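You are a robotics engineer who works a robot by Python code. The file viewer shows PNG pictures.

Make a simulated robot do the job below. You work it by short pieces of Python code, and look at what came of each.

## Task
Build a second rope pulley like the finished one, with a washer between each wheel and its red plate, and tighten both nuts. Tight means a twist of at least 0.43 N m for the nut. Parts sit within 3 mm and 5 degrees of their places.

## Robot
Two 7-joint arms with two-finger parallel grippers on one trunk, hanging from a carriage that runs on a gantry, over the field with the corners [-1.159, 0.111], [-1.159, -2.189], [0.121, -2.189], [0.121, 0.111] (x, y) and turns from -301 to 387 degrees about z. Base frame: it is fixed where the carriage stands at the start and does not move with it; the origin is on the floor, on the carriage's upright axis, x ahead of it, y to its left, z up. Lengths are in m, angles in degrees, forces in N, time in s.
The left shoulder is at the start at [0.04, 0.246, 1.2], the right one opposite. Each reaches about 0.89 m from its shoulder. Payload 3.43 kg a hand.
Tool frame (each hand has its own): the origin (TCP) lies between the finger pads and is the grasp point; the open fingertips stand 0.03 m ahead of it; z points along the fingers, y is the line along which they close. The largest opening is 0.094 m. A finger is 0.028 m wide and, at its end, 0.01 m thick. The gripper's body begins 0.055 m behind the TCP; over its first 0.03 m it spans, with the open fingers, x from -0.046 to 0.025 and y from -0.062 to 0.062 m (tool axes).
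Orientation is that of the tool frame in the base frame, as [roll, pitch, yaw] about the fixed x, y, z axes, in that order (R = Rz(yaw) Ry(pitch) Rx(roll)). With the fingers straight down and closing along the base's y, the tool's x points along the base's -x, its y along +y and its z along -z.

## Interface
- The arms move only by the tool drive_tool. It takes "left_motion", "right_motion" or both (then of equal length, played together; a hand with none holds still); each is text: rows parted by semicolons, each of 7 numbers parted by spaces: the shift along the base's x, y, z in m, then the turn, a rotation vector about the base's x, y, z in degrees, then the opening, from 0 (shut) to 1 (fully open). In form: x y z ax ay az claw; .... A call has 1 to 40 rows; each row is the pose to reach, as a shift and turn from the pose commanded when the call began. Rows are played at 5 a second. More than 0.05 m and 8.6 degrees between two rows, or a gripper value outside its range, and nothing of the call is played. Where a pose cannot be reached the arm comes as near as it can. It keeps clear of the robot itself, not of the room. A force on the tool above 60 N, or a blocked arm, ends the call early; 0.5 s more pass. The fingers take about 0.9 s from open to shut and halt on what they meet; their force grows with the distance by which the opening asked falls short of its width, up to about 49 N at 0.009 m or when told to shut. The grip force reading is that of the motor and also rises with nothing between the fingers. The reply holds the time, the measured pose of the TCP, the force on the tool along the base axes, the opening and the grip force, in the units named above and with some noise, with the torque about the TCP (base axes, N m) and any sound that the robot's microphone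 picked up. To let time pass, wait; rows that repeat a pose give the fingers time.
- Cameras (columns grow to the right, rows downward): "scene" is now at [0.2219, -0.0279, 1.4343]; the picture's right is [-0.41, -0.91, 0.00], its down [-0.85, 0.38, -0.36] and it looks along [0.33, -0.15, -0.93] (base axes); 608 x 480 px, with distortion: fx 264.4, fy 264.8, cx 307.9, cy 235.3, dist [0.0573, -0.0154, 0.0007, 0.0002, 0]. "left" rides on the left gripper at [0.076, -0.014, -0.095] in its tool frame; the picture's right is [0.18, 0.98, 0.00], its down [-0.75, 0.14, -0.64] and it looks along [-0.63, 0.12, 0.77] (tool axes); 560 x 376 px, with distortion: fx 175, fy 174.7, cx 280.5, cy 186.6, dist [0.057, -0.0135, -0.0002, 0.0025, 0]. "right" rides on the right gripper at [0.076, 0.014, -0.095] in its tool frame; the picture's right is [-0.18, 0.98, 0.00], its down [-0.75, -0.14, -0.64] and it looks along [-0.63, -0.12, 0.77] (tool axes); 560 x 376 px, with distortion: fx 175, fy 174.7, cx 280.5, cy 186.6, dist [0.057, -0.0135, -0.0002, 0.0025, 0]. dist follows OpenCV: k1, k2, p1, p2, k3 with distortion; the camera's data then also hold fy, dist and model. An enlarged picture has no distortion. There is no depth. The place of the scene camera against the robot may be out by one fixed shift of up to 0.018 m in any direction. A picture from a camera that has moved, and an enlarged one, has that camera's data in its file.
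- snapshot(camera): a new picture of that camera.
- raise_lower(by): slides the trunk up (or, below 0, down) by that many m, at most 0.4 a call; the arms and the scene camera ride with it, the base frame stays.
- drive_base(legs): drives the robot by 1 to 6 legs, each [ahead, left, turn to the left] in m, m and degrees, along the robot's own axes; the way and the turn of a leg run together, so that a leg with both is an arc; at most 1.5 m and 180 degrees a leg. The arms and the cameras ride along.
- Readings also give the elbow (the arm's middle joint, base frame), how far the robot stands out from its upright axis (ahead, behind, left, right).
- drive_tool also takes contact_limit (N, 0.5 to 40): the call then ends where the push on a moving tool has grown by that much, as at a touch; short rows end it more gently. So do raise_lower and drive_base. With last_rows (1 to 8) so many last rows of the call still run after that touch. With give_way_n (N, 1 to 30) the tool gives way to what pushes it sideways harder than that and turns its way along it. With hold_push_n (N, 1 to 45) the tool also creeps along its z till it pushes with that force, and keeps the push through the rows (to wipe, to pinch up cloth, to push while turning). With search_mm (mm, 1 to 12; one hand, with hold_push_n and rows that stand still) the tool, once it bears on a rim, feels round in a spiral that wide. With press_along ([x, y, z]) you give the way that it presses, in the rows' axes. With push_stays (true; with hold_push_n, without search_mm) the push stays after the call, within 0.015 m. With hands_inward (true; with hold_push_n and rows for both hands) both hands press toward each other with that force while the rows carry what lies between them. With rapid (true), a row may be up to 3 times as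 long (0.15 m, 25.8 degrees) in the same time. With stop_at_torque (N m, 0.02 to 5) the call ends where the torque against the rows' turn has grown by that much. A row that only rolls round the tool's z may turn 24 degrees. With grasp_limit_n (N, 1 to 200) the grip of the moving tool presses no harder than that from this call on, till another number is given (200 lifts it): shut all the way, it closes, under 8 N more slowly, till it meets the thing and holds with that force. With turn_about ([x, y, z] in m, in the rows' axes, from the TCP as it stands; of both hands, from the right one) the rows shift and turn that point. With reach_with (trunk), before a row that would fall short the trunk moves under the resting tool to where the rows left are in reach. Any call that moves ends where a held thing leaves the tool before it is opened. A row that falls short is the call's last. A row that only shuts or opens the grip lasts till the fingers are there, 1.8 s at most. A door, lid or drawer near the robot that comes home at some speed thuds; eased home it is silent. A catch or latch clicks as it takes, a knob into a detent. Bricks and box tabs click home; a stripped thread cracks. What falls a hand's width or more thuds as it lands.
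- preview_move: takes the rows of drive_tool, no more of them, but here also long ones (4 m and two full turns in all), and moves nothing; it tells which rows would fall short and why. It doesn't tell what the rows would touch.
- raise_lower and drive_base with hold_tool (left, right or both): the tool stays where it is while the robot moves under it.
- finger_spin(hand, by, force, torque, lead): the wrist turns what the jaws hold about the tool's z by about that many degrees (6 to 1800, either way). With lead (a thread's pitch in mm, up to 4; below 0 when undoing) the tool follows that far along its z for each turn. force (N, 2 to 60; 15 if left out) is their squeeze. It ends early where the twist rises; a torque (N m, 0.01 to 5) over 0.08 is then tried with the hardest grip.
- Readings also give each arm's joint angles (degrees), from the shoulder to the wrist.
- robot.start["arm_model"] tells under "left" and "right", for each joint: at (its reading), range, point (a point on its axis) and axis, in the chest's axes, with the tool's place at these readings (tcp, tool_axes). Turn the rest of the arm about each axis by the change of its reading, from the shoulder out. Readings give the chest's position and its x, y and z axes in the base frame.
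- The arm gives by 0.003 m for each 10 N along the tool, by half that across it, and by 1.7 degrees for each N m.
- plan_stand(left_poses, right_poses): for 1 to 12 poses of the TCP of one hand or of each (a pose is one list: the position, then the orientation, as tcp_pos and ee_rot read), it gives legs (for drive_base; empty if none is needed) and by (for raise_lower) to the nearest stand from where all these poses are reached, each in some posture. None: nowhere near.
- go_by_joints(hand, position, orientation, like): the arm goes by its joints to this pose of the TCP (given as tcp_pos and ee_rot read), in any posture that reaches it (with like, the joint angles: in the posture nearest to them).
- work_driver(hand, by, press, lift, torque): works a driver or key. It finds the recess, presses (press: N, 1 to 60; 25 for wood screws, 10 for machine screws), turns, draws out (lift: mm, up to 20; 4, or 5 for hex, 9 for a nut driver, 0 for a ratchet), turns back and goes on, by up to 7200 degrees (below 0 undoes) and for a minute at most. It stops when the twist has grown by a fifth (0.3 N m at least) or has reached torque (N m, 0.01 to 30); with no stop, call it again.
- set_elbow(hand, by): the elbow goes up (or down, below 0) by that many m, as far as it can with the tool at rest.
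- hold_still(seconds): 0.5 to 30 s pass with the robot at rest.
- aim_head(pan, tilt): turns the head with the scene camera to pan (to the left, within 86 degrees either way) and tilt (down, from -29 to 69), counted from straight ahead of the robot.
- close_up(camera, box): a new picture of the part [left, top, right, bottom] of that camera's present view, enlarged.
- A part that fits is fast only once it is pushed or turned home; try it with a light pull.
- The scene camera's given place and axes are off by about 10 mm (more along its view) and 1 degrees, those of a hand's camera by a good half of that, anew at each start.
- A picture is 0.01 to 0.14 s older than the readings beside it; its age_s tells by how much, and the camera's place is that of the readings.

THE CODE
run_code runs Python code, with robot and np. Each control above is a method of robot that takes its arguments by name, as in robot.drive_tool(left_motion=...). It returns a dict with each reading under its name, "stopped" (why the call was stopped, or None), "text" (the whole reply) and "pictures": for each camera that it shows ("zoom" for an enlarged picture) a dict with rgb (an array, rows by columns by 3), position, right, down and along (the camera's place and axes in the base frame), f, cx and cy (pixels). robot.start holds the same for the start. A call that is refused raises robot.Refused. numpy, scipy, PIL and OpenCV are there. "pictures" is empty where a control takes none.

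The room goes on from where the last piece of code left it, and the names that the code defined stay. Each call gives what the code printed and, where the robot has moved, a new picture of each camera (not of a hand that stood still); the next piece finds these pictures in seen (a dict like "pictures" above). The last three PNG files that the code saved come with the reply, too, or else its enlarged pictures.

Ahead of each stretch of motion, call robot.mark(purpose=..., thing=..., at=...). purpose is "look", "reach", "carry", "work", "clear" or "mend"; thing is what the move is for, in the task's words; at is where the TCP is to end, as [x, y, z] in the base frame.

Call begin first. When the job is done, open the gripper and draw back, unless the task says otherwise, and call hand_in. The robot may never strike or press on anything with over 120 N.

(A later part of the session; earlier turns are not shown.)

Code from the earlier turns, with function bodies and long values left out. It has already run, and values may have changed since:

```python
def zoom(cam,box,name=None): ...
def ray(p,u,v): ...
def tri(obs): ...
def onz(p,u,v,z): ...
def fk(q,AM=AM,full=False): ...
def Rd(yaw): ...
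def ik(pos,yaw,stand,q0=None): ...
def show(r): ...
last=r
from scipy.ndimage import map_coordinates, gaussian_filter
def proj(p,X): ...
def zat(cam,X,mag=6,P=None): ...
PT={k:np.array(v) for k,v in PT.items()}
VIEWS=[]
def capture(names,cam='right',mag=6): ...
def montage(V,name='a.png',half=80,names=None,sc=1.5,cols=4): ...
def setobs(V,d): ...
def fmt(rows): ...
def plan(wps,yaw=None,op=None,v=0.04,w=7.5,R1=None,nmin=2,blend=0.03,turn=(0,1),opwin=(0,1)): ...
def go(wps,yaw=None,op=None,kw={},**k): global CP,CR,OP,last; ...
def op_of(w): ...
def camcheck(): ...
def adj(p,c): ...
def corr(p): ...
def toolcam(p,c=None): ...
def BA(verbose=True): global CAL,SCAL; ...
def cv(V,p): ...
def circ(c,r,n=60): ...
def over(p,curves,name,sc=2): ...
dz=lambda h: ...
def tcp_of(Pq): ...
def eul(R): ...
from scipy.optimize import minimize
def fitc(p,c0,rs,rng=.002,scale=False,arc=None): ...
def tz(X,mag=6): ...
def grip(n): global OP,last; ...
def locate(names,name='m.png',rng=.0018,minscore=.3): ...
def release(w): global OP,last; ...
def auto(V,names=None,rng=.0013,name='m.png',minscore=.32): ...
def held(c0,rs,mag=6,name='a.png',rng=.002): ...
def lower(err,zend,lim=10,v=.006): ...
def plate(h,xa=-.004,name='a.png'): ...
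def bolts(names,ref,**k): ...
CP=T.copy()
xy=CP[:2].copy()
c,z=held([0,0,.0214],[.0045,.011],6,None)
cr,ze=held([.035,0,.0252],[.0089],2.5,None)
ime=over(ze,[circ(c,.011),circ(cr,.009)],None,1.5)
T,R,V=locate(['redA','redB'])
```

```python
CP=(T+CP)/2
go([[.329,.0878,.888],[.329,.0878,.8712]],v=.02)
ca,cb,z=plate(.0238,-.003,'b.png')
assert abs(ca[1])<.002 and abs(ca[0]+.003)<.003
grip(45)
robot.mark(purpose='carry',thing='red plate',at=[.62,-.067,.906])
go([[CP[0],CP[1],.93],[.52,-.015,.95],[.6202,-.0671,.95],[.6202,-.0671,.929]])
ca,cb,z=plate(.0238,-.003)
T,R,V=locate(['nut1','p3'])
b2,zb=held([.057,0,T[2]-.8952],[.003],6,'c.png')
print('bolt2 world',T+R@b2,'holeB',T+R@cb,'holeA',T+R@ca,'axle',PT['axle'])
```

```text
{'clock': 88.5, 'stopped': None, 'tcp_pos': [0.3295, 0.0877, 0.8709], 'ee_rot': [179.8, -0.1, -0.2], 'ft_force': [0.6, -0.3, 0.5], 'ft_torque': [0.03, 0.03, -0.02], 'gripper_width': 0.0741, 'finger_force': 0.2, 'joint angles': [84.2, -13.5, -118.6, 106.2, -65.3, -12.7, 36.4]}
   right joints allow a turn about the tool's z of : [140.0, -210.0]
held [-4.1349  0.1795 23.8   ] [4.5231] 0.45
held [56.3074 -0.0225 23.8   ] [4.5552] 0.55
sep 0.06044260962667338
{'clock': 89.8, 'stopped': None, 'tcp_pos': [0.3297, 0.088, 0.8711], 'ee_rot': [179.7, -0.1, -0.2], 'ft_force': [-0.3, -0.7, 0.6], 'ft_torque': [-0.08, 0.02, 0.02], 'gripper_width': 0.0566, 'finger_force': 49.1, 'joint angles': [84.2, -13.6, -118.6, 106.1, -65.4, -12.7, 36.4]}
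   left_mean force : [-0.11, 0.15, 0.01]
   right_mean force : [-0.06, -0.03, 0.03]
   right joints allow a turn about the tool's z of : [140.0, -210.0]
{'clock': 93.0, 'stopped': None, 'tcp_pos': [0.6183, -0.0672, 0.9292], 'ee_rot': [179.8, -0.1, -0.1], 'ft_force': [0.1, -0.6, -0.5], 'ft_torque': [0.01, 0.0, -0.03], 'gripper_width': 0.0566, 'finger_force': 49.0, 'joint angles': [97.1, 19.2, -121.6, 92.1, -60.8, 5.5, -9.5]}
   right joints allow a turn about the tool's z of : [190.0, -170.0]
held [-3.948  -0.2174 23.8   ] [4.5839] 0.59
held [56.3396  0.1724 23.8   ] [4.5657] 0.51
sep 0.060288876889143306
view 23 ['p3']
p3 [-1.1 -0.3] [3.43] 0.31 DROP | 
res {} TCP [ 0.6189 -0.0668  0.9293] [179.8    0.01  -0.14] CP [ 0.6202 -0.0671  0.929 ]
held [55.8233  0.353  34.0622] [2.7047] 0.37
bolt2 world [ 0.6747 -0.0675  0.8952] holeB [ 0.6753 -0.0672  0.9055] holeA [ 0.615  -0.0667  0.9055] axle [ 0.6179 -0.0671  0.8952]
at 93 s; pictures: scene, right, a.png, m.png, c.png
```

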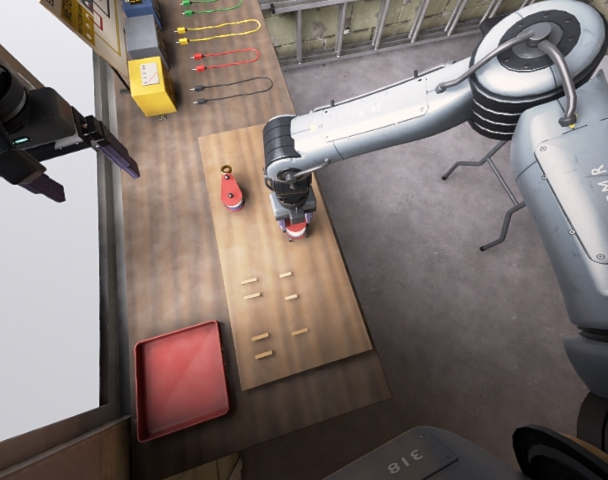

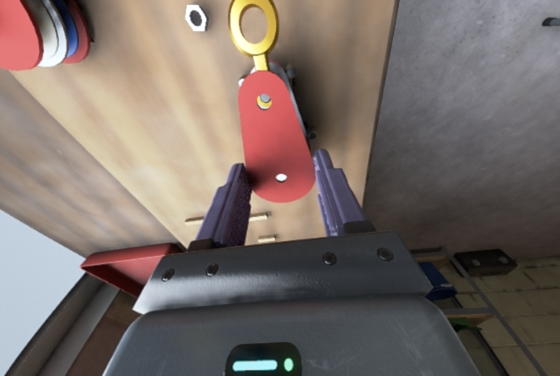

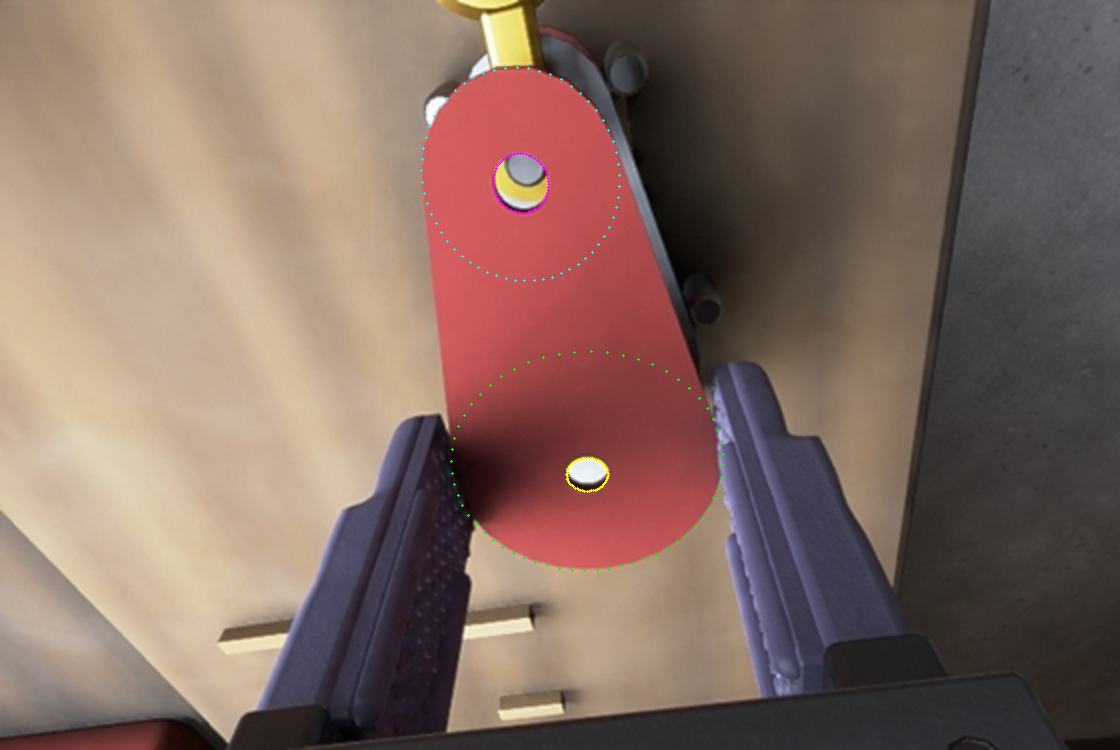

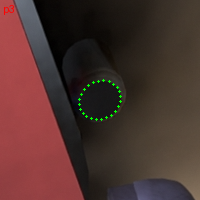

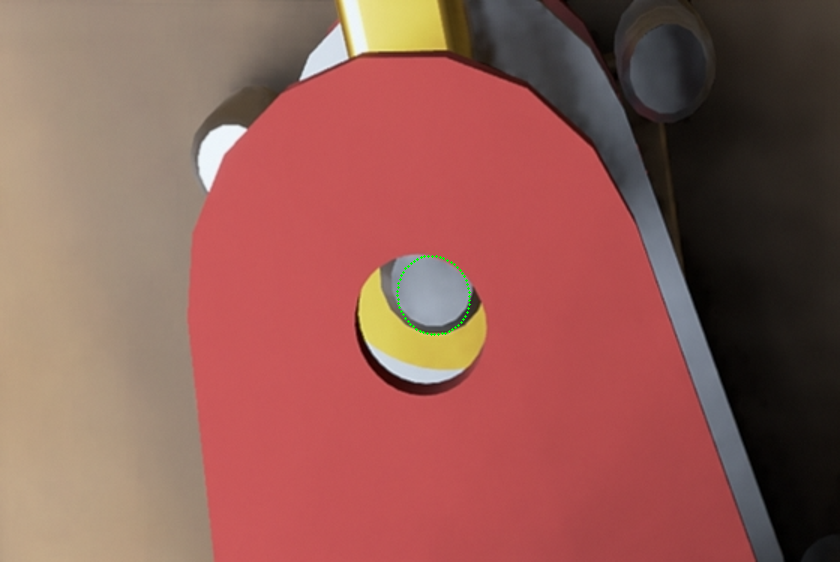

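```python
VIEWS.pop()
CP=T.copy();tx=CP[:2]+[.0003,-.0004]
go([[*tx,CP[2]-.003],[*tx,.9045]],v=.005,kw=dict(contact_limit=6),blend=.002,yaw=0.3,turn=(0,.25));CP[:2]=tx
ca,cb,z=plate(.0238,-.003)
```

```text
{'clock': 94.7, 'stopped': None, 'tcp_pos': [0.6181, -0.0681, 0.9056], 'ee_rot': [179.7, -0.1, 0.4], 'ft_force': [-1.6, -1.3, 2.5], 'ft_torque': [0.0, -0.03, -0.03], 'gripper_width': 0.0566, 'finger_force': 48.5, 'joint angles': [94.6, 18.6, -122.6, 90.2, -59.1, 4.1, -11.0]}
   right joints allow a turn about the tool's z of : [190.0, -170.0]
held [-3.8789 -0.3295 23.8   ] [4.643] 0.36
held [54.2258 -1.6869 23.8   ] [4.4472] 0.36
sep 0.058120549009163004
at 95 s; pictures: scene, right, a.png
```

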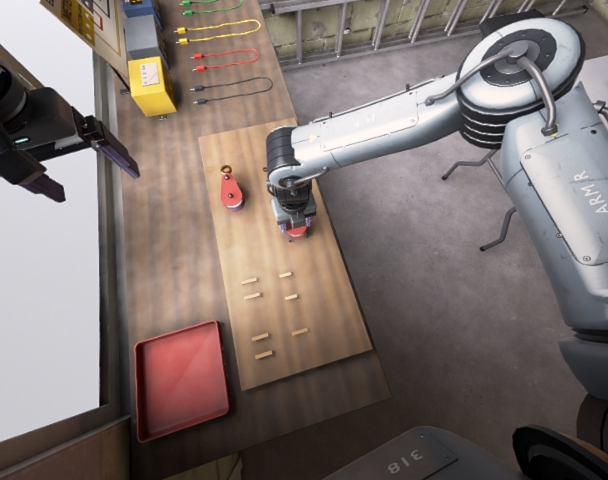

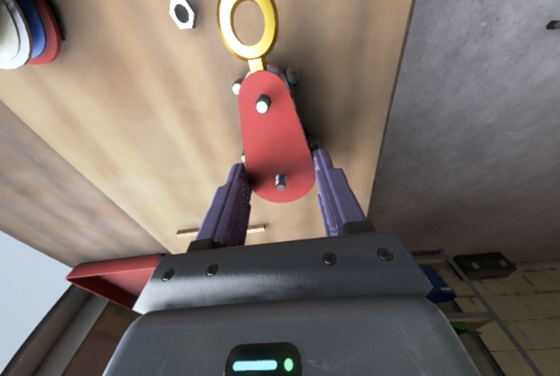

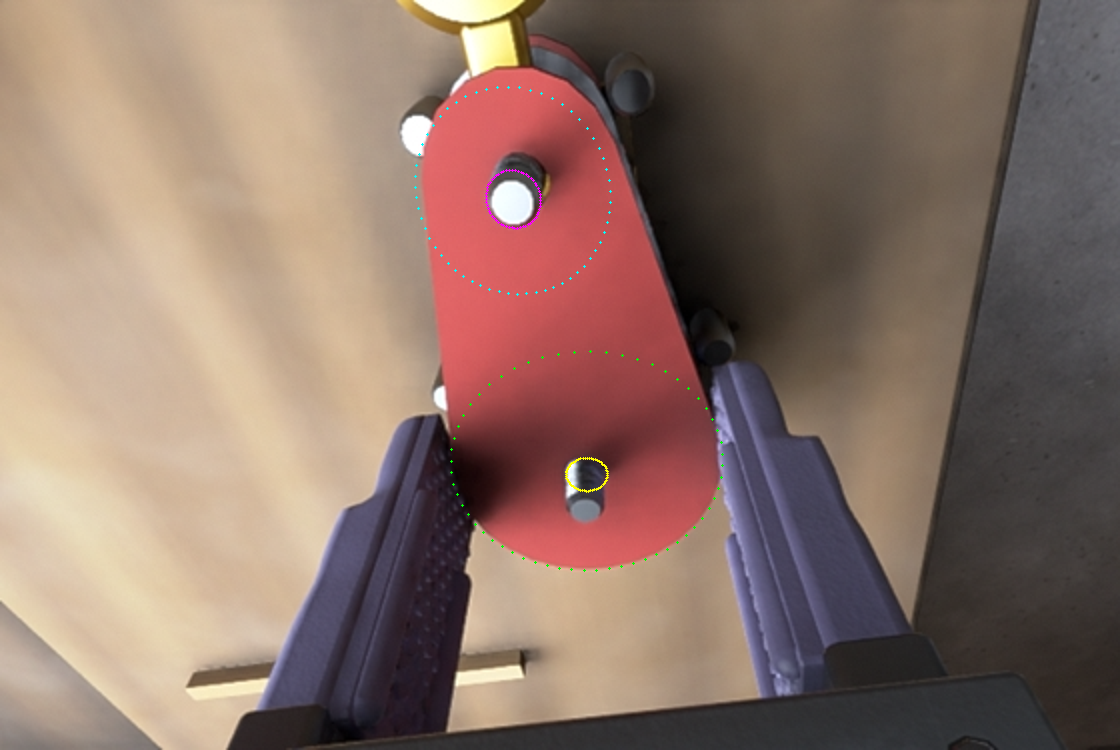

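```python
robot.mark(purpose='clear',thing='red plate',at=[.62,-.067,.945])
release(.068)
def hexpts(c,ang,af=.013,n=8):
    R_=af/np.sqrt(3);a=np.radians(ang+30+60*np.arange(7));v=np.c_[R_*np.cos(a),R_*np.sin(a),0*a]
    t=(np.arange(n)+.5)/n;return np.array(c)+np.concatenate([v[i]+np.outer(t,v[i+1]-v[i]) for i in range(6)])
def fithex(p,c,af=.013):
    img=np.stack([gaussian_filter(np.sqrt(p['rgb'][...,k]/255.+.01),1.0) for k in range(3)])
    def sc(x):
        cc=np.array(c)+[x[1]*1e-4,x[2]*1e-4,0]
        a=proj(p,hexpts(cc,x[0],af+.0005));b=proj(p,hexpts(cc,x[0],af-.0005))
        g=np.stack([map_coordinates(im,a[:,::-1].T,order=1,mode='nearest')-map_coordinates(im,b[:,::-1].T,order=1,mode='nearest') for im in img])
        return -np.sqrt(np.linalg.norm(g,axis=0)).mean()
    a0=min(np.arange(0,60,1.5),key=lambda a:sc([a,0,0]));x0=np.array([a0,0,0])
    s=minimize(sc,x0,method='Nelder-Mead',options=dict(initial_simplex=np.vstack([x0,x0+np.eye(3)])))
    return s.x[0]%60,np.array(c)+[s.x[1]*1e-4,s.x[2]*1e-4,0],-s.fun
for i,V in enumerate(VIEWS):
    for n in('nut1','nut2'):
        if n in V['obs']:
            z=cv(V,V['z'][n]);print(i,n,fithex(z,onz(z,*V['obs'][n],.8428)))
zz=tz([.075,0,.028],2.5);cr,rr,s=fitc(zz,[.092,-.002,.032],[.0089],rng=.003);cb,_,_=fitc(zz,[.056,0,.0104],[.003]);ca,_=held([-.004,0,.0104],[.003],6,None)
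print(cr,cb,ca,'eye dir',-np.degrees(np.arctan2(*(cr-cb)[1::-1])),'bolts',-np.degrees(np.arctan2(*(cb-ca)[1::-1])))
over(zz,[circ(cr,.0089),circ(cb,.003)],'a.png',1.5)
```

```text
{'clock': 95.5, 'stopped': None, 'tcp_pos': [0.6187, -0.0663, 0.9041], 'ee_rot': [179.7, -0.1, 0.4], 'ft_force': [1.2, -0.3, -0.4], 'ft_torque': [-0.03, -0.04, 0.01], 'gripper_width': 0.0678, 'finger_force': 0.0, 'joint angles': [94.5, 18.5, -122.6, 90.1, -59.0, 4.1, -11.0]}
   left_mean force : [0.04, 0.03, 0.02]
   right_mean force : [-0.48, -0.13, 1.27]
   right joints allow a turn about the tool's z of : [190.0, -170.0]
0 nut1 (np.float64(51.5391669900693), array([ 0.7245, -0.0244,  0.8428]), np.float64(0.4584570090256344))
0 nut2 (np.float64(58.582443367850544), array([ 0.8363, -0.0275,  0.8428]), np.float64(0.38347705951480954))
1 nut1 (np.float64(53.380435695153736), array([ 0.7243, -0.0242,  0.8428]), np.float64(0.2578565530436146))
1 nut2 (np.float64(4.2375594930609), array([ 0.8363, -0.0272,  0.8428]), np.float64(0.25714119925187323))
5 nut1 (np.float64(50.56069149266044), array([ 0.7245, -0.0242,  0.8428]), np.float64(0.4054873544157904))
7 nut1 (np.float64(51.45885486182643), array([ 0.7244, -0.0243,  0.8428]), np.float64(0.5663196614193775))
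9 nut1 (np.float64(51.07954430330179), array([ 0.7245, -0.0242,  0.8428]), np.float64(0.5637088539211054))
9 nut2 (np.float64(0.09653733627021753), array([ 0.8365, -0.0272,  0.8428]), np.float64(0.321558428896106))
10 nut1 (np.float64(50.899557862746484), array([ 0.7244, -0.0243,  0.8428]), np.float64(0.44489128836724073))
10 nut2 (np.float64(0.19021583475471895), array([ 0.8365, -0.0273,  0.8428]), np.float64(0.4165972586019601))
11 nut1 (np.float64(50.405838413593514), array([ 0.7245, -0.0242,  0.8428]), np.float64(0.340389054537604))
11 nut2 (np.float64(59.91035083669307), array([ 0.8364, -0.0273,  0.8428]), np.float64(0.46090819914634906))
14 nut1 (np.float64(50.351316341798864), array([ 0.7244, -0.0243,  0.8428]), np.float64(0.6241618281987956))
14 nut2 (np.float64(0.043048910154854805), array([ 0.8363, -0.0273,  0.8428]), np.float64(0.41320251727044416))
15 nut1 (np.float64(51.13088317006917), array([ 0.7245, -0.0243,  0.8428]), np.float64(0.6149062680005917))
15 nut2 (np.float64(59.95704602488775), array([ 0.8364, -0.0274,  0.8428]), np.float64(0.3873703533862591))
17 nut1 (np.float64(50.87138089536121), array([ 0.7244, -0.0242,  0.8428]), np.float64(0.621361205820057))
17 nut2 (np.float64(59.55712212243793), array([ 0.8366, -0.0272,  0.8428]), np.float64(0.3656990491712458))
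18 nut1 (np.float64(51.20961969739493), array([ 0.7245, -0.0242,  0.8428]), np.float64(0.6284226490549947))
18 nut2 (np.float64(0.47245895253835646), array([ 0.8365, -0.0272,  0.8428]), np.float64(0.3534285878974092))
20 nut1 (np.float64(50.851828263305606), array([ 0.7245, -0.0243,  0.8428]), np.float64(0.637827888771288))
21 nut1 (np.float64(51.255308577852446), array([ 0.7245, -0.0243,  0.8428]), np.float64(0.656229260066111))
held [-4.0071 -0.6866 10.4   ] [3.0484] 0.43
[ 0.092  -0.0003  0.032 ] [ 0.057  -0.0001  0.0104] [-0.004  -0.0007  0.0104] eye dir 0.366275817066409 bolts -0.5490958746254967
at 96 s; pictures: scene, right, a.png
```

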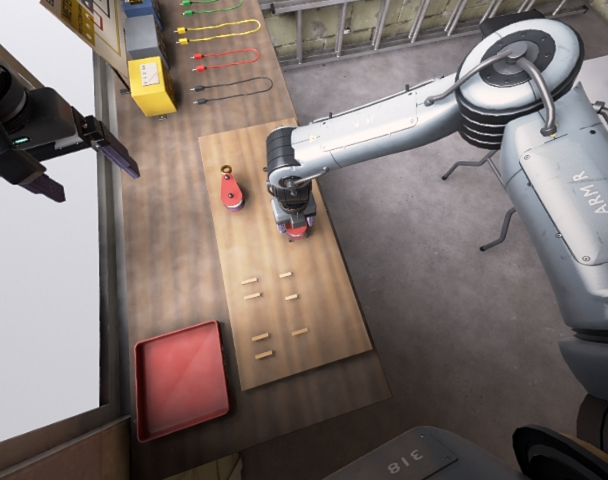

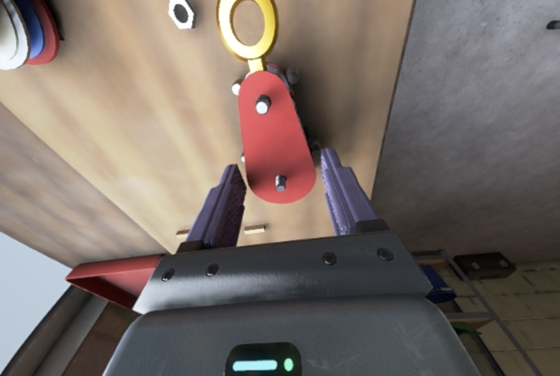

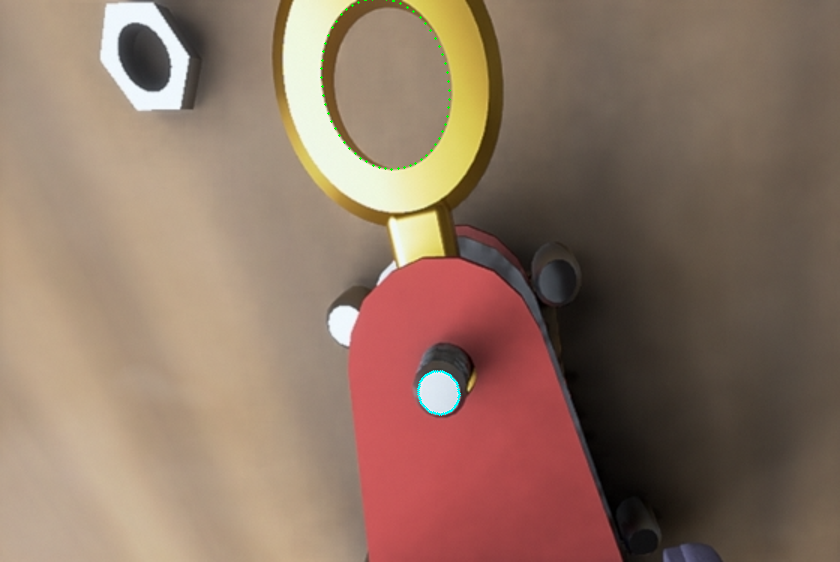

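```python
PT['axle']=np.array([.6165,-.067,.8952]);PT['bolt2']=np.array([.6767,-.0672,.8952])
robot.mark(purpose='reach',thing='nut',at=[.7245,-.0243,.8678])
go([[CP[0],CP[1],.957],[.7245,-.0243,.957],[.7245,-.0243,.892]],op=op_of(.024),yaw=-99,opwin=(.2,.65),turn=(.15,.76),blend=.022,w=8.5)
T,R,V=locate(['nut1','nut2','p4','p1'])
c,z=held([0,0,T[2]-.8428],[.0042],6,None);a,c2,s=fithex(z,c);print(a,c2,s)
over(z,[circ(c,.0042),hexpts(c2,a)],'a.png',1.5)
```

```text
{'clock': 101.3, 'stopped': None, 'tcp_pos': [0.7256, -0.024, 0.8907], 'ee_rot': [179.8, -0.1, -99.1], 'ft_force': [-0.7, 0.5, 0.1], 'ft_torque': [0.03, -0.02, 0.0], 'gripper_width': 0.0235, 'finger_force': 0.0, 'joint angles': [83.1, 2.6, -112.5, 45.4, -68.8, 10.8, 63.1]}
   right joints allow a turn about the tool's z of : [130.0, -260.0]
view 23 ['nut1', 'nut2', 'p4', 'p1']
nut1 [-0.4  0.1] [4.25] 0.77  | nut2 [0.  0.2] [4.24] 0.74  | p4 [-1.4 -0.6] [3.62] 0.05 DROP | p1 [-2.5 -1.8] [3.52] 0.11 DROP | 
res {'nut1': 0.3, 'nut2': 0.3} TCP [ 0.7253 -0.0244  0.8913] [179.78  -0.12 -99.06] CP [ 0.7245 -0.0243  0.892 ]
held [-0.1301  0.6844 48.4956] [4.2343] 0.78
29.930616020911863 [-0.0001  0.0007  0.0485] 0.6592505108525334
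at 101 s; pictures: scene, right, m.png, a.png
```

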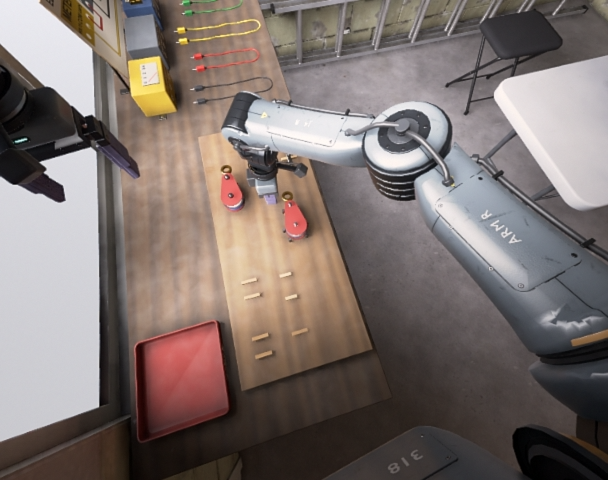

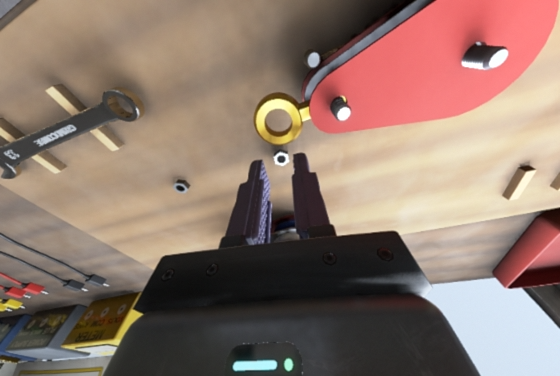

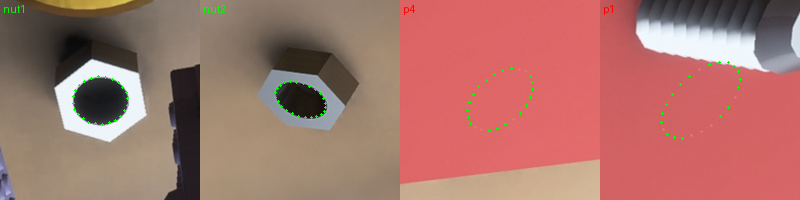

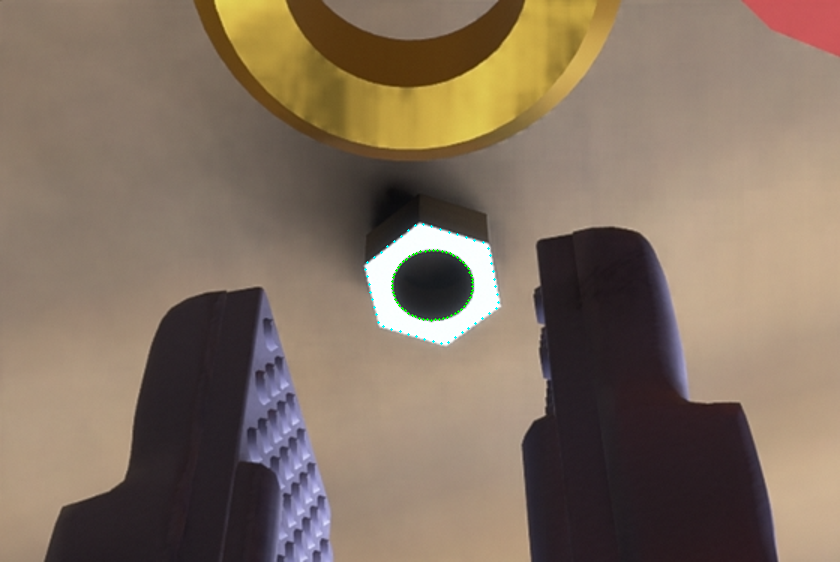

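```python
CP=(T+CP)/2
go([[.7245,-.0243,.884],[.7245,-.0243,.8675]],v=.008,kw=dict(contact_limit=6))
T,R,V=locate(['nut1','nut2'])
c,z=held([0,0,T[2]-.8428],[.0042],6,None);a,c2,s=fithex(z,c);print(a,c2,s)
over(z,[circ(c,.0042),hexpts(c2,a)],'a.png',1.5)
```

```text
{'clock': 102.7, 'stopped': None, 'tcp_pos': [0.7242, -0.0233, 0.8691], 'ee_rot': [179.7, -0.1, -99.1], 'ft_force': [0.2, -0.6, -0.2], 'ft_torque': [0.03, -0.01, -0.03], 'gripper_width': 0.0235, 'finger_force': 0.1, 'joint angles': [80.5, 0.7, -113.8, 41.2, -67.0, 11.3, 61.7]}
   right joints allow a turn about the tool's z of : [130.0, -260.0]
view 24 ['nut1', 'nut2']
nut1 [-0.4  0.9] [4.29] 0.77  | nut2 [0.5 0.8] [4.27] 0.71  | 
res {'nut1': 0.4, 'nut2': 0.4} TCP [ 0.7248 -0.0245  0.8684] [179.59  -0.08 -99.01] CP [ 0.7245 -0.0243  0.8675]
held [-0.2992  0.1704 25.5528] [4.2574] 0.78
29.807593670156635 [-0.0003  0.0002  0.0256] 0.7103841701243656
at 103 s; pictures: scene, right, m.png, a.png
```

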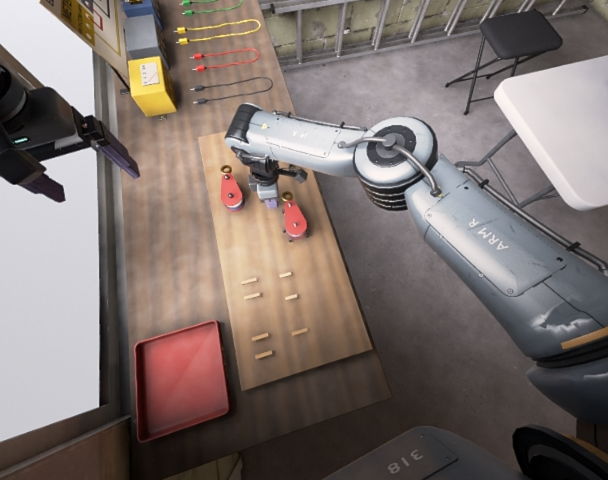

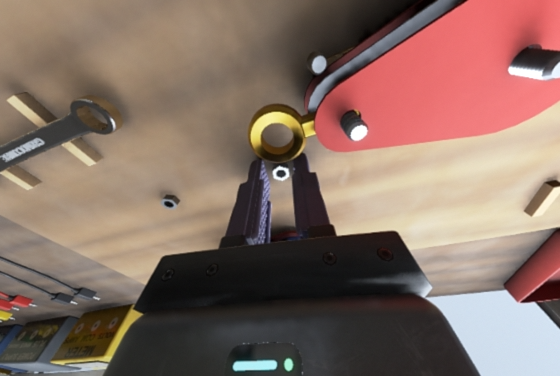

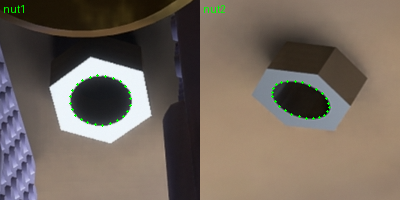

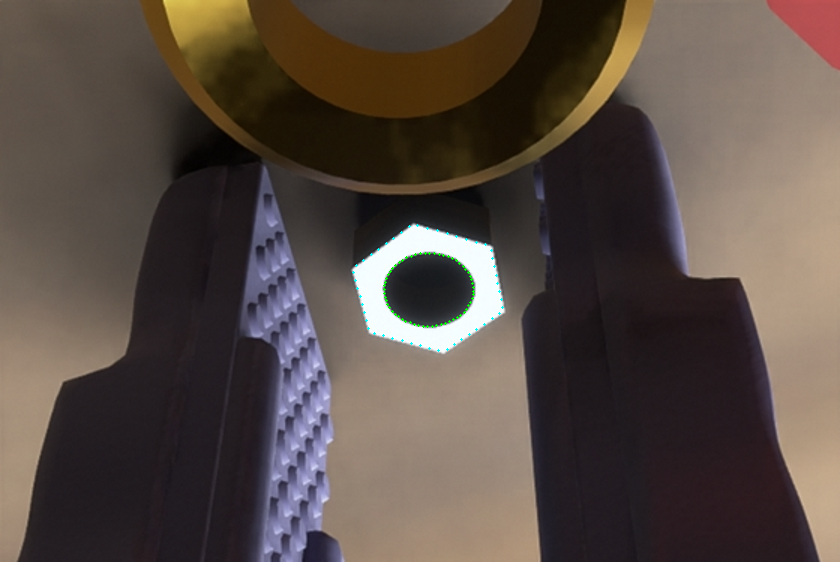

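```python
W=capture(['bolt2','axle']);W['d']=V['d'];auto(W,rng=.002,name='n.png');VIEWS.pop()
for n in W['obs']: print(n,onz(cv(W,W['z'][n]),*W['obs'][n],.8952))
grip(25)
robot.mark(purpose='carry',thing='nut',at=[.6767,-.0672,.926])
go([[CP[0],CP[1],.952],[.6767,-.0672,.952],[.6767,-.0672,.932]],yaw=-55,turn=(.3,.95),blend=.02,w=8.4)
c,z=held([0,0,.0252],[.0042],6,None);a,c2,s=fithex(z,c);print(a,c2,s)
T,R,V=bolts(['axle'],['p2','p3','nut2','finA','finB'])
print('world err',PT['bolt2']-(T+R@(c+dz(.0065))))
over(z,[circ(c,.0042),hexpts(c2,a),circ(R.T@(PT['bolt2']-T),.003),circ(R.T@(PT['bolt2']-dz(.0135)-T),.004),circ(R.T@(PT['bolt2']-dz(.0135)-T),.016)],'a.png',2)
```

```text
view 25 ['bolt2']
bolt2 [ 0.  -0.1] [3.03] 0.63  | 
bolt2 [ 0.6767 -0.0673  0.8952]
{'clock': 103.6, 'stopped': None, 'tcp_pos': [0.7239, -0.0232, 0.8692], 'ee_rot': [-179.8, -0.1, -99.0], 'ft_force': [0.3, -0.4, -0.1], 'ft_torque': [0.01, 0.03, 0.0], 'gripper_width': 0.0123, 'finger_force': 15.4, 'joint angles': [80.6, 1.2, -113.6, 42.4, -66.8, 10.3, 62.2]}
   left_mean force : [0.0, 0.0, 0.0]
   right_mean force : [0.2, -0.13, 0.22]
   right joints allow a turn about the tool's z of : [130.0, -260.0]
{'clock': 106.4, 'stopped': None, 'tcp_pos': [0.6749, -0.067, 0.9329], 'ee_rot': [-179.8, 0.0, -54.8], 'ft_force': [0.0, -0.3, 0.2], 'ft_torque': [0.0, -0.01, -0.02], 'gripper_width': 0.0122, 'finger_force': 24.1, 'joint angles': [92.5, 17.5, -115.5, 77.1, -66.1, 7.5, 33.4]}
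   right joints allow a turn about the tool's z of : [140.0, -220.0]
held [-0.0757 -0.1656 25.2   ] [4.2371] 0.64
29.96331928495281 [-0.0001 -0.0002  0.0252] 0.5488065044385537
view 25 ['p2', 'p3', 'nut2', 'finA', 'finB']
p2 [-0.4 -0.9] [3.52] 0.63  | p3 [-0.5 -0.9] [3.56] 0.7  | nut2 [ 0.5 -0.7] [4.26] 0.81  | finA [0.1 0.9] [3.09] 0.59  | finB [0.8 0.9] [3.05] 0.56  | 
res {'p2': 0.8, 'p3': 0.2, 'nut2': 1.1, 'finA': 1.1, 'finB': 0.9} TCP [ 0.6763 -0.0668  0.9328] [-179.87   -0.1   -54.92] CP [ 0.6767 -0.0672  0.932 ]
view 26 ['axle']
axle [0.1 0. ] [3.04] 0.64  | 
axle [ 0.6167 -0.067   0.8952]
world err [ 0.0002 -0.0006 -0.0059]
at 106 s; pictures: scene, right, m.png, n.png, a.png
```

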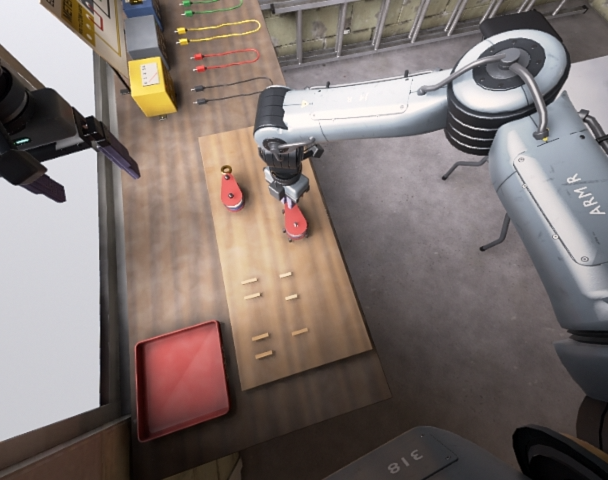

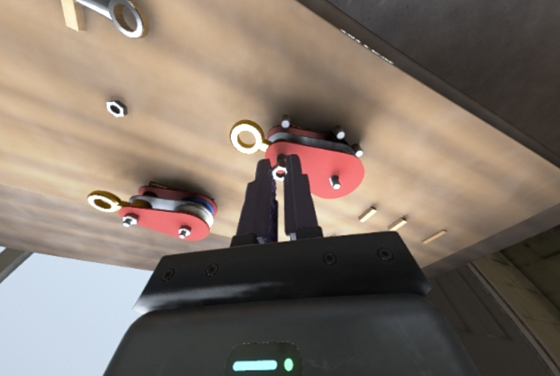

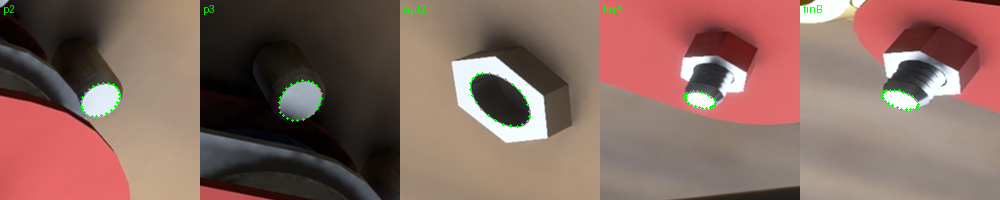

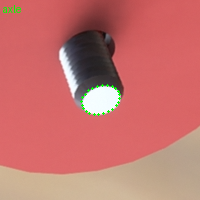

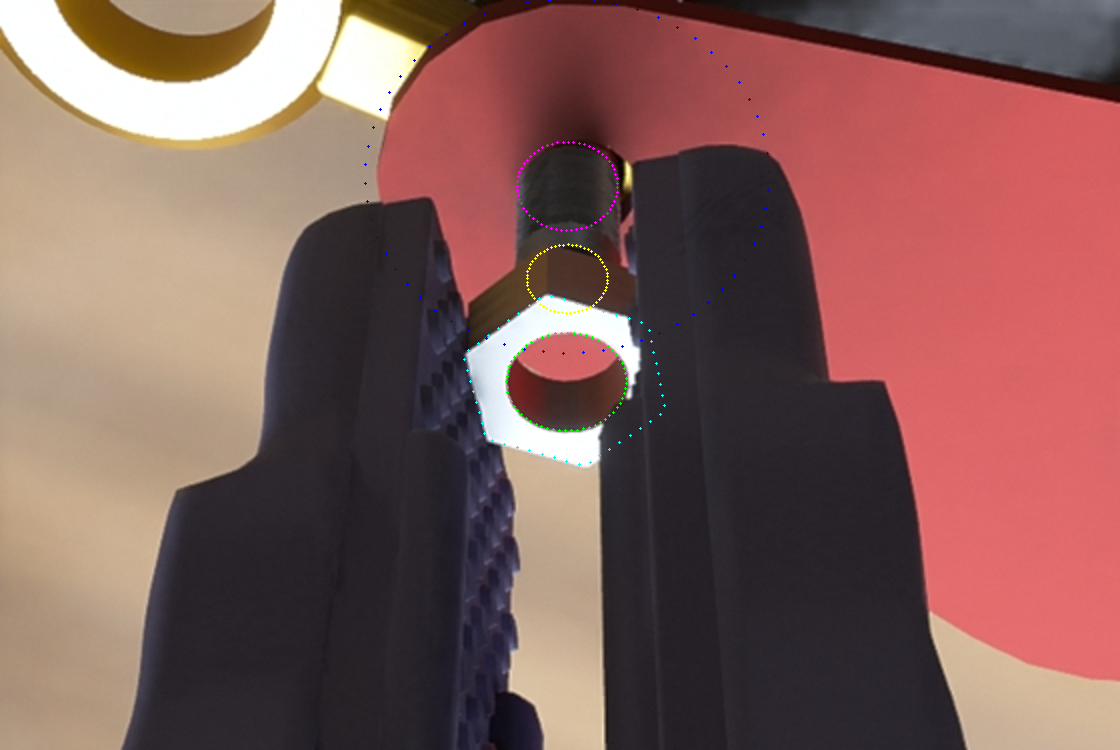

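```python
CP=T.copy()
lower([.0002,-.0005],.920,lim=4,v=.0015)
print(last['text'])
def nutlook(h=.0252,ref=['p2','p3','nut2','finA','finB'],b='bolt2'):
    c,z=held([0,0,h],[.0042],6,None);a,c2,s=fithex(z,c);print('hex',a,c2,s)
    T,R,V=locate(ref)
    print('bolt in tool',R.T@(PT[b]-T))
    over(z,[circ(c,.0042),hexpts(c2,a),circ(R.T@(PT[b]-T),.003),circ(R.T@(PT[b]-dz(.0135)-T),.004)],'a.png',2)
    return T,R,V
T,R,V=nutlook()
```

```text
{'clock': 109.0, 'stopped': None, 'tcp_pos': [0.6759, -0.0681, 0.9192], 'ee_rot': [-179.8, -0.1, -54.9], 'ft_force': [-0.1, 1.0, 0.1], 'ft_torque': [0.02, -0.01, 0.03], 'gripper_width': 0.0122, 'finger_force': 23.8, 'joint angles': [91.1, 17.1, -115.9, 75.9, -65.1, 6.9, 32.9]}
   right joints allow a turn about the tool's z of : [150.0, -220.0]
clock: 109.0
left_tcp_pos: [0.6408, 0.2225, 1.206]
left_ee_rot: [180.0, -0.1, -172.1]
left_ft_force: [0.0, 0.3, -0.6]
left_ft_torque: [0.0, 0.04, -0.01]
left_gripper_width: 0.0942
left_finger_force: 0.0
left_joint angles: [123.5, 21.6, -116.4, 81.1, -82.8, 32.4, 144.2]
left_elbow: [0.3846, 0.3638, 1.4753]
right_tcp_pos: [0.6759, -0.0681, 0.9192]
right_ee_rot: [-179.8, -0.1, -54.9]
right_ft_force: [-0.1, 1.0, 0.1]
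right_ft_torque: [0.02, -0.01, 0.03]
right_gripper_width: 0.0122
right_finger_force: 23.8
right_joint angles: [91.1, 17.1, -115.9, 75.9, -65.1, 6.9, 32.9]
right_elbow: [0.5303, -0.2884, 1.3021]
right joints allow a turn about the tool's z of: [150.0, -220.0]
trunk travel left (down, up): [-0.621, 0.16]
robot x, y, heading: [0.1145, -0.0233, 7.8]
stands out: [0.608, 0.094, 0.427, 0.402]
chest position: [0.1155, -0.0207, 1.3077]
chest axes: [[0.9906, 0.1367, 0.0], [-0.1367, 0.9906, 0.0], [0.0, 0.0, 1.0]]
head pan, tilt: [-24.3, 68.8]
held [-0.1716 -0.162  25.2   ] [4.2755] 0.69
hex 29.942770564105594 [-0.0001 -0.0002  0.0252] 0.5885234298586706
view 26 ['p2', 'p3', 'nut2', 'finA', 'finB']
p2 [-0.8  0.8] [3.51] 0.62  | p3 [-0.9  0.8] [3.54] 0.64  | nut2 [-1.   0.8] [4.25] 0.81  | finA [-1.   1.9] [3.09] 0.58  | finB [-0.6  1.9] [3.06] 0.55  | 
res {'p2': 0.6, 'p3': 0.2, 'nut2': 1.2, 'finA': 1.0, 'finB': 0.9} TCP [ 0.6767 -0.0679  0.9193] [-179.92   -0.07  -54.98] CP [ 0.6765 -0.0673  0.92  ]
bolt in tool [-0.0006 -0.0004  0.0241]
at 109 s; pictures: scene, right, m.png, a.png
```

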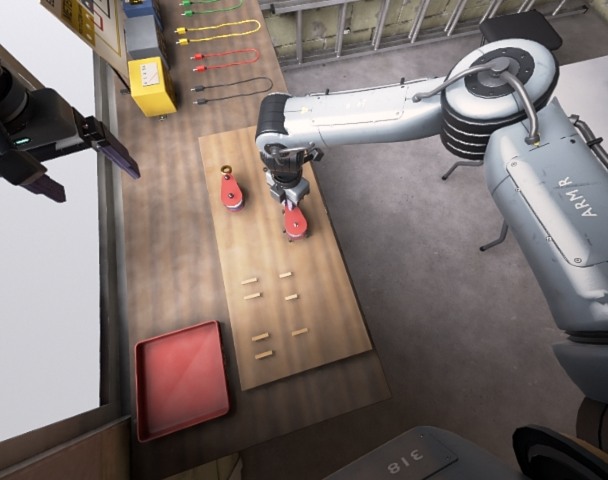

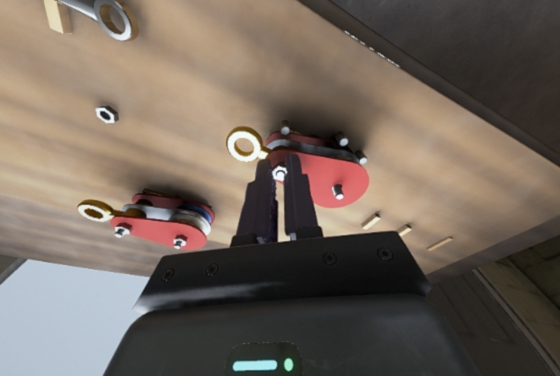

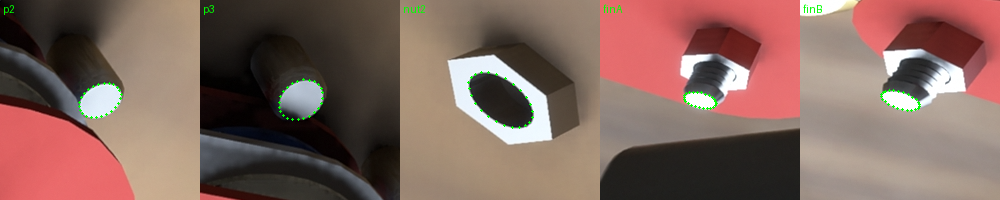

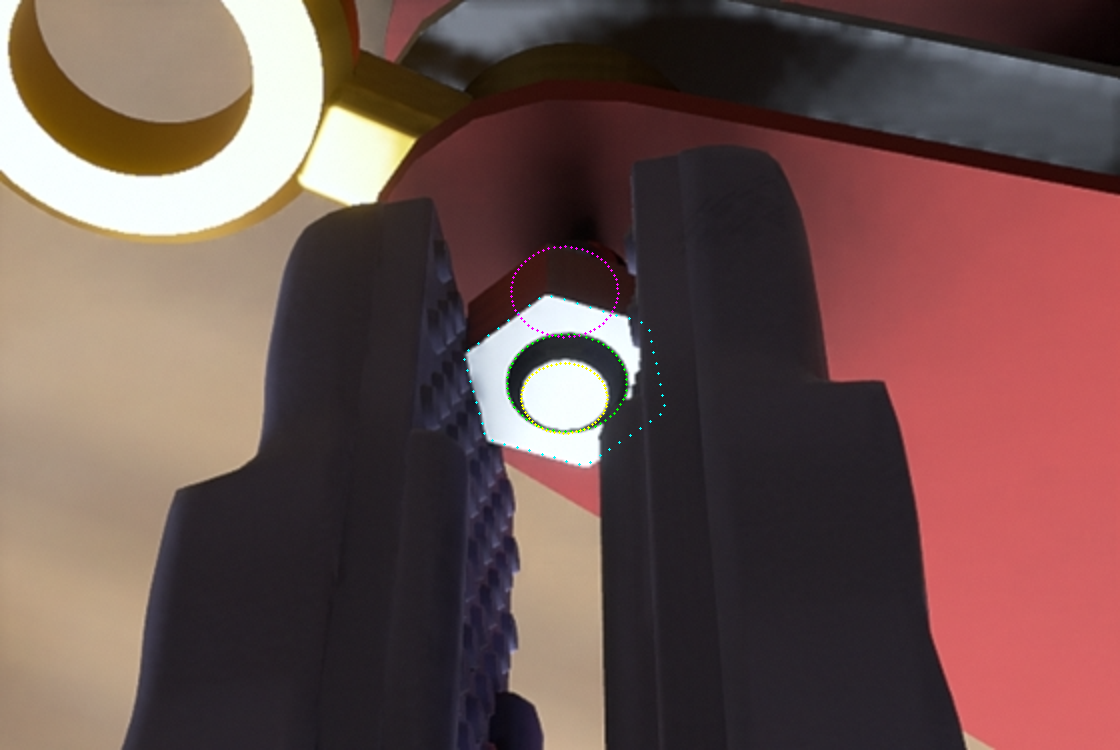

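```python
CP=T.copy()
tx=CP[:2]+[0,.0003]
go([[*tx,.9125]],v=.0012,kw=dict(contact_limit=4));CP[:2]=tx
T,R,V=nutlook()
```

```text
{'clock': 110.4, 'stopped': "stopped in row 4 (right hand): the force on the tool changed by as much as was asked; the commanded pose now lies on the row's line, as far along as the tool got", 'tcp_pos': [0.6762, -0.0677, 0.919], 'ee_rot': [-179.9, -0.1, -54.8], 'ft_force': [-1.0, 0.6, -0.5], 'ft_torque': [-0.03, -0.01, -0.02], 'gripper_width': 0.0122, 'finger_force': 24.1, 'joint angles': [90.9, 17.0, -116.0, 75.7, -65.1, 6.9, 32.8]}
   right joints allow a turn about the tool's z of : [150.0, -220.0]
   stopped in row 4 (right hand) : the force on the tool changed by as much as was asked; the commanded pose now lies on the row's line, as far along as the tool got
held [-0.0729 -0.1696 25.2   ] [4.2242] 0.6
hex 30.016069789316163 [-0.0001 -0.0002  0.0252] 0.5902130377769587
view 27 ['p2', 'p3', 'nut2', 'finA', 'finB']
p2 [0.  0.9] [3.49] 0.62  | p3 [-0.2  1. ] [3.52] 0.63  | nut2 [-1.   0.6] [4.24] 0.81  | finA [-0.7  1. ] [3.1] 0.56  | finB [-0.5  1.1] [3.03] 0.56  | 
res {'p2': 0.9, 'p3': 0.0, 'nut2': 1.5, 'finA': 1.1, 'finB': 1.1} TCP [ 0.6766 -0.0677  0.9178] [-179.9    -0.11  -55.04] CP [ 0.6767 -0.0676  0.919 ]
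bolt in tool [-0.0004 -0.0004  0.0226]
at 110 s; pictures: scene, m.png, a.png
```

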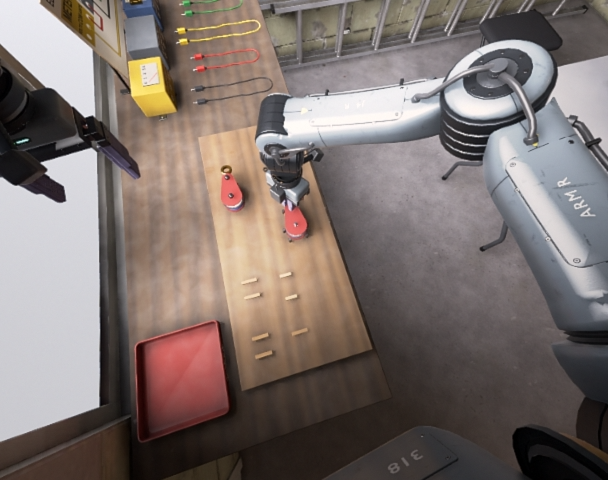

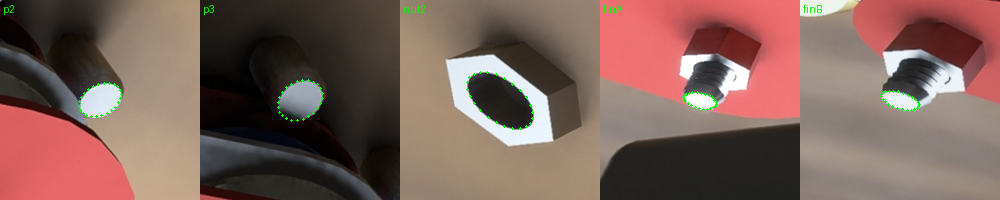

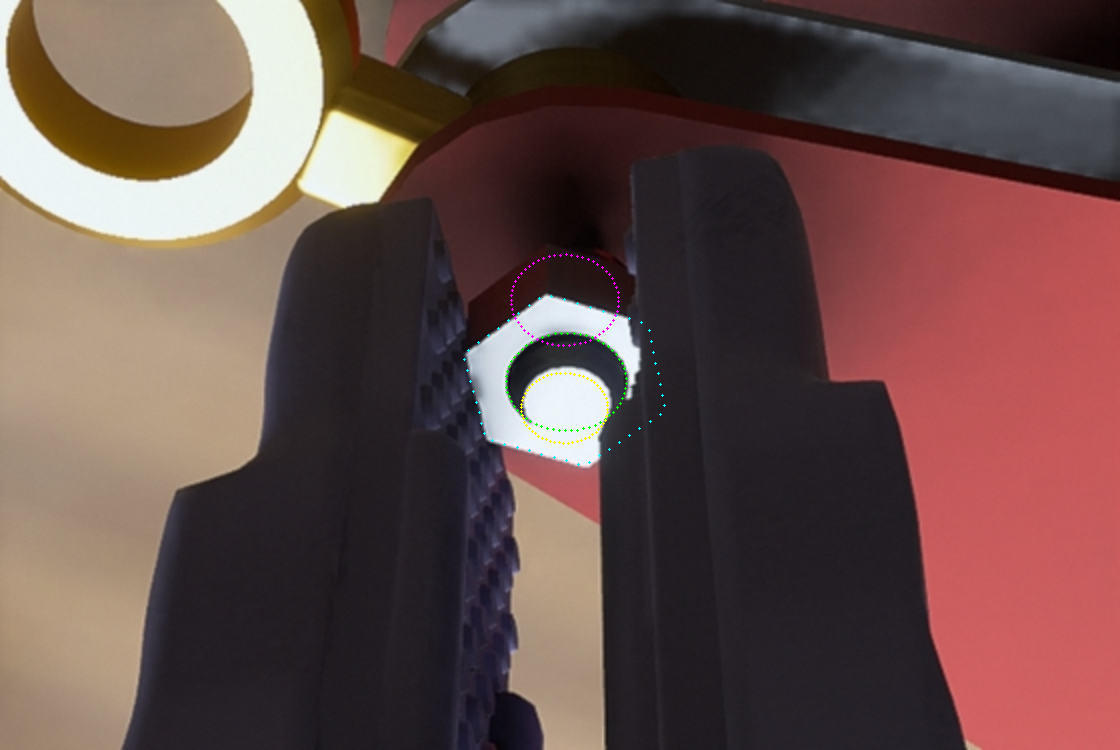

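```python
robot.mark(purpose='work',thing='nut',at=[.6767,-.0672,.9133])
last=robot.finger_spin(hand='right',by=360,force=15,lead=1.25);print(last['text'])
def toolz(mag=5,name='a.png'):
    z=tz([0,0,.025],mag);over(z,[circ([0,0,.0252],.0042),circ([0,0,.0252],.0075)],name,2);return z
z=toolz()
```

```text
clock: 133.7
left_tcp_pos: [0.6408, 0.2225, 1.206]
left_ee_rot: [180.0, -0.1, -172.1]
left_ft_force: [-0.5, -1.0, -0.1]
left_mean force: [-0.2, 0.26, -0.09]
left_ft_torque: [-0.03, -0.01, -0.03]
left_gripper_width: 0.0942
left_finger_force: 0.1
left_joint angles: [123.4, 21.7, -116.4, 81.1, -82.8, 32.4, 144.2]
left_elbow: [0.3846, 0.3638, 1.4753]
right_tcp_pos: [0.6781, -0.0682, 0.9162]
right_ee_rot: [179.9, 0.2, -112.4]
right_ft_force: [-0.4, 0.1, -0.9]
right_mean force: [-0.06, -0.04, -0.17]
right_ft_torque: [0.01, 0.0, -0.05]
right_gripper_width: 0.0218
right_finger_force: 0.0
right_joint angles: [77.4, 19.7, -91.7, 70.1, -80.1, -9.0, 80.0]
right_elbow: [0.521, -0.2999, 1.2371]
trunk travel left (down, up): [-0.621, 0.16]
robot x, y, heading: [0.1145, -0.0233, 7.8]
stands out: [0.62, 0.094, 0.427, 0.403]
chest position: [0.1156, -0.0207, 1.3079]
chest axes: [[0.9906, 0.1367, 0.0], [-0.1367, 0.9906, 0.0], [0.0, 0.0, 1.0]]
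head pan, tilt: [-24.3, 68.8]
fingers rolled: 360.0
strokes: 6
at 134 s; pictures: scene, right, a.png
```

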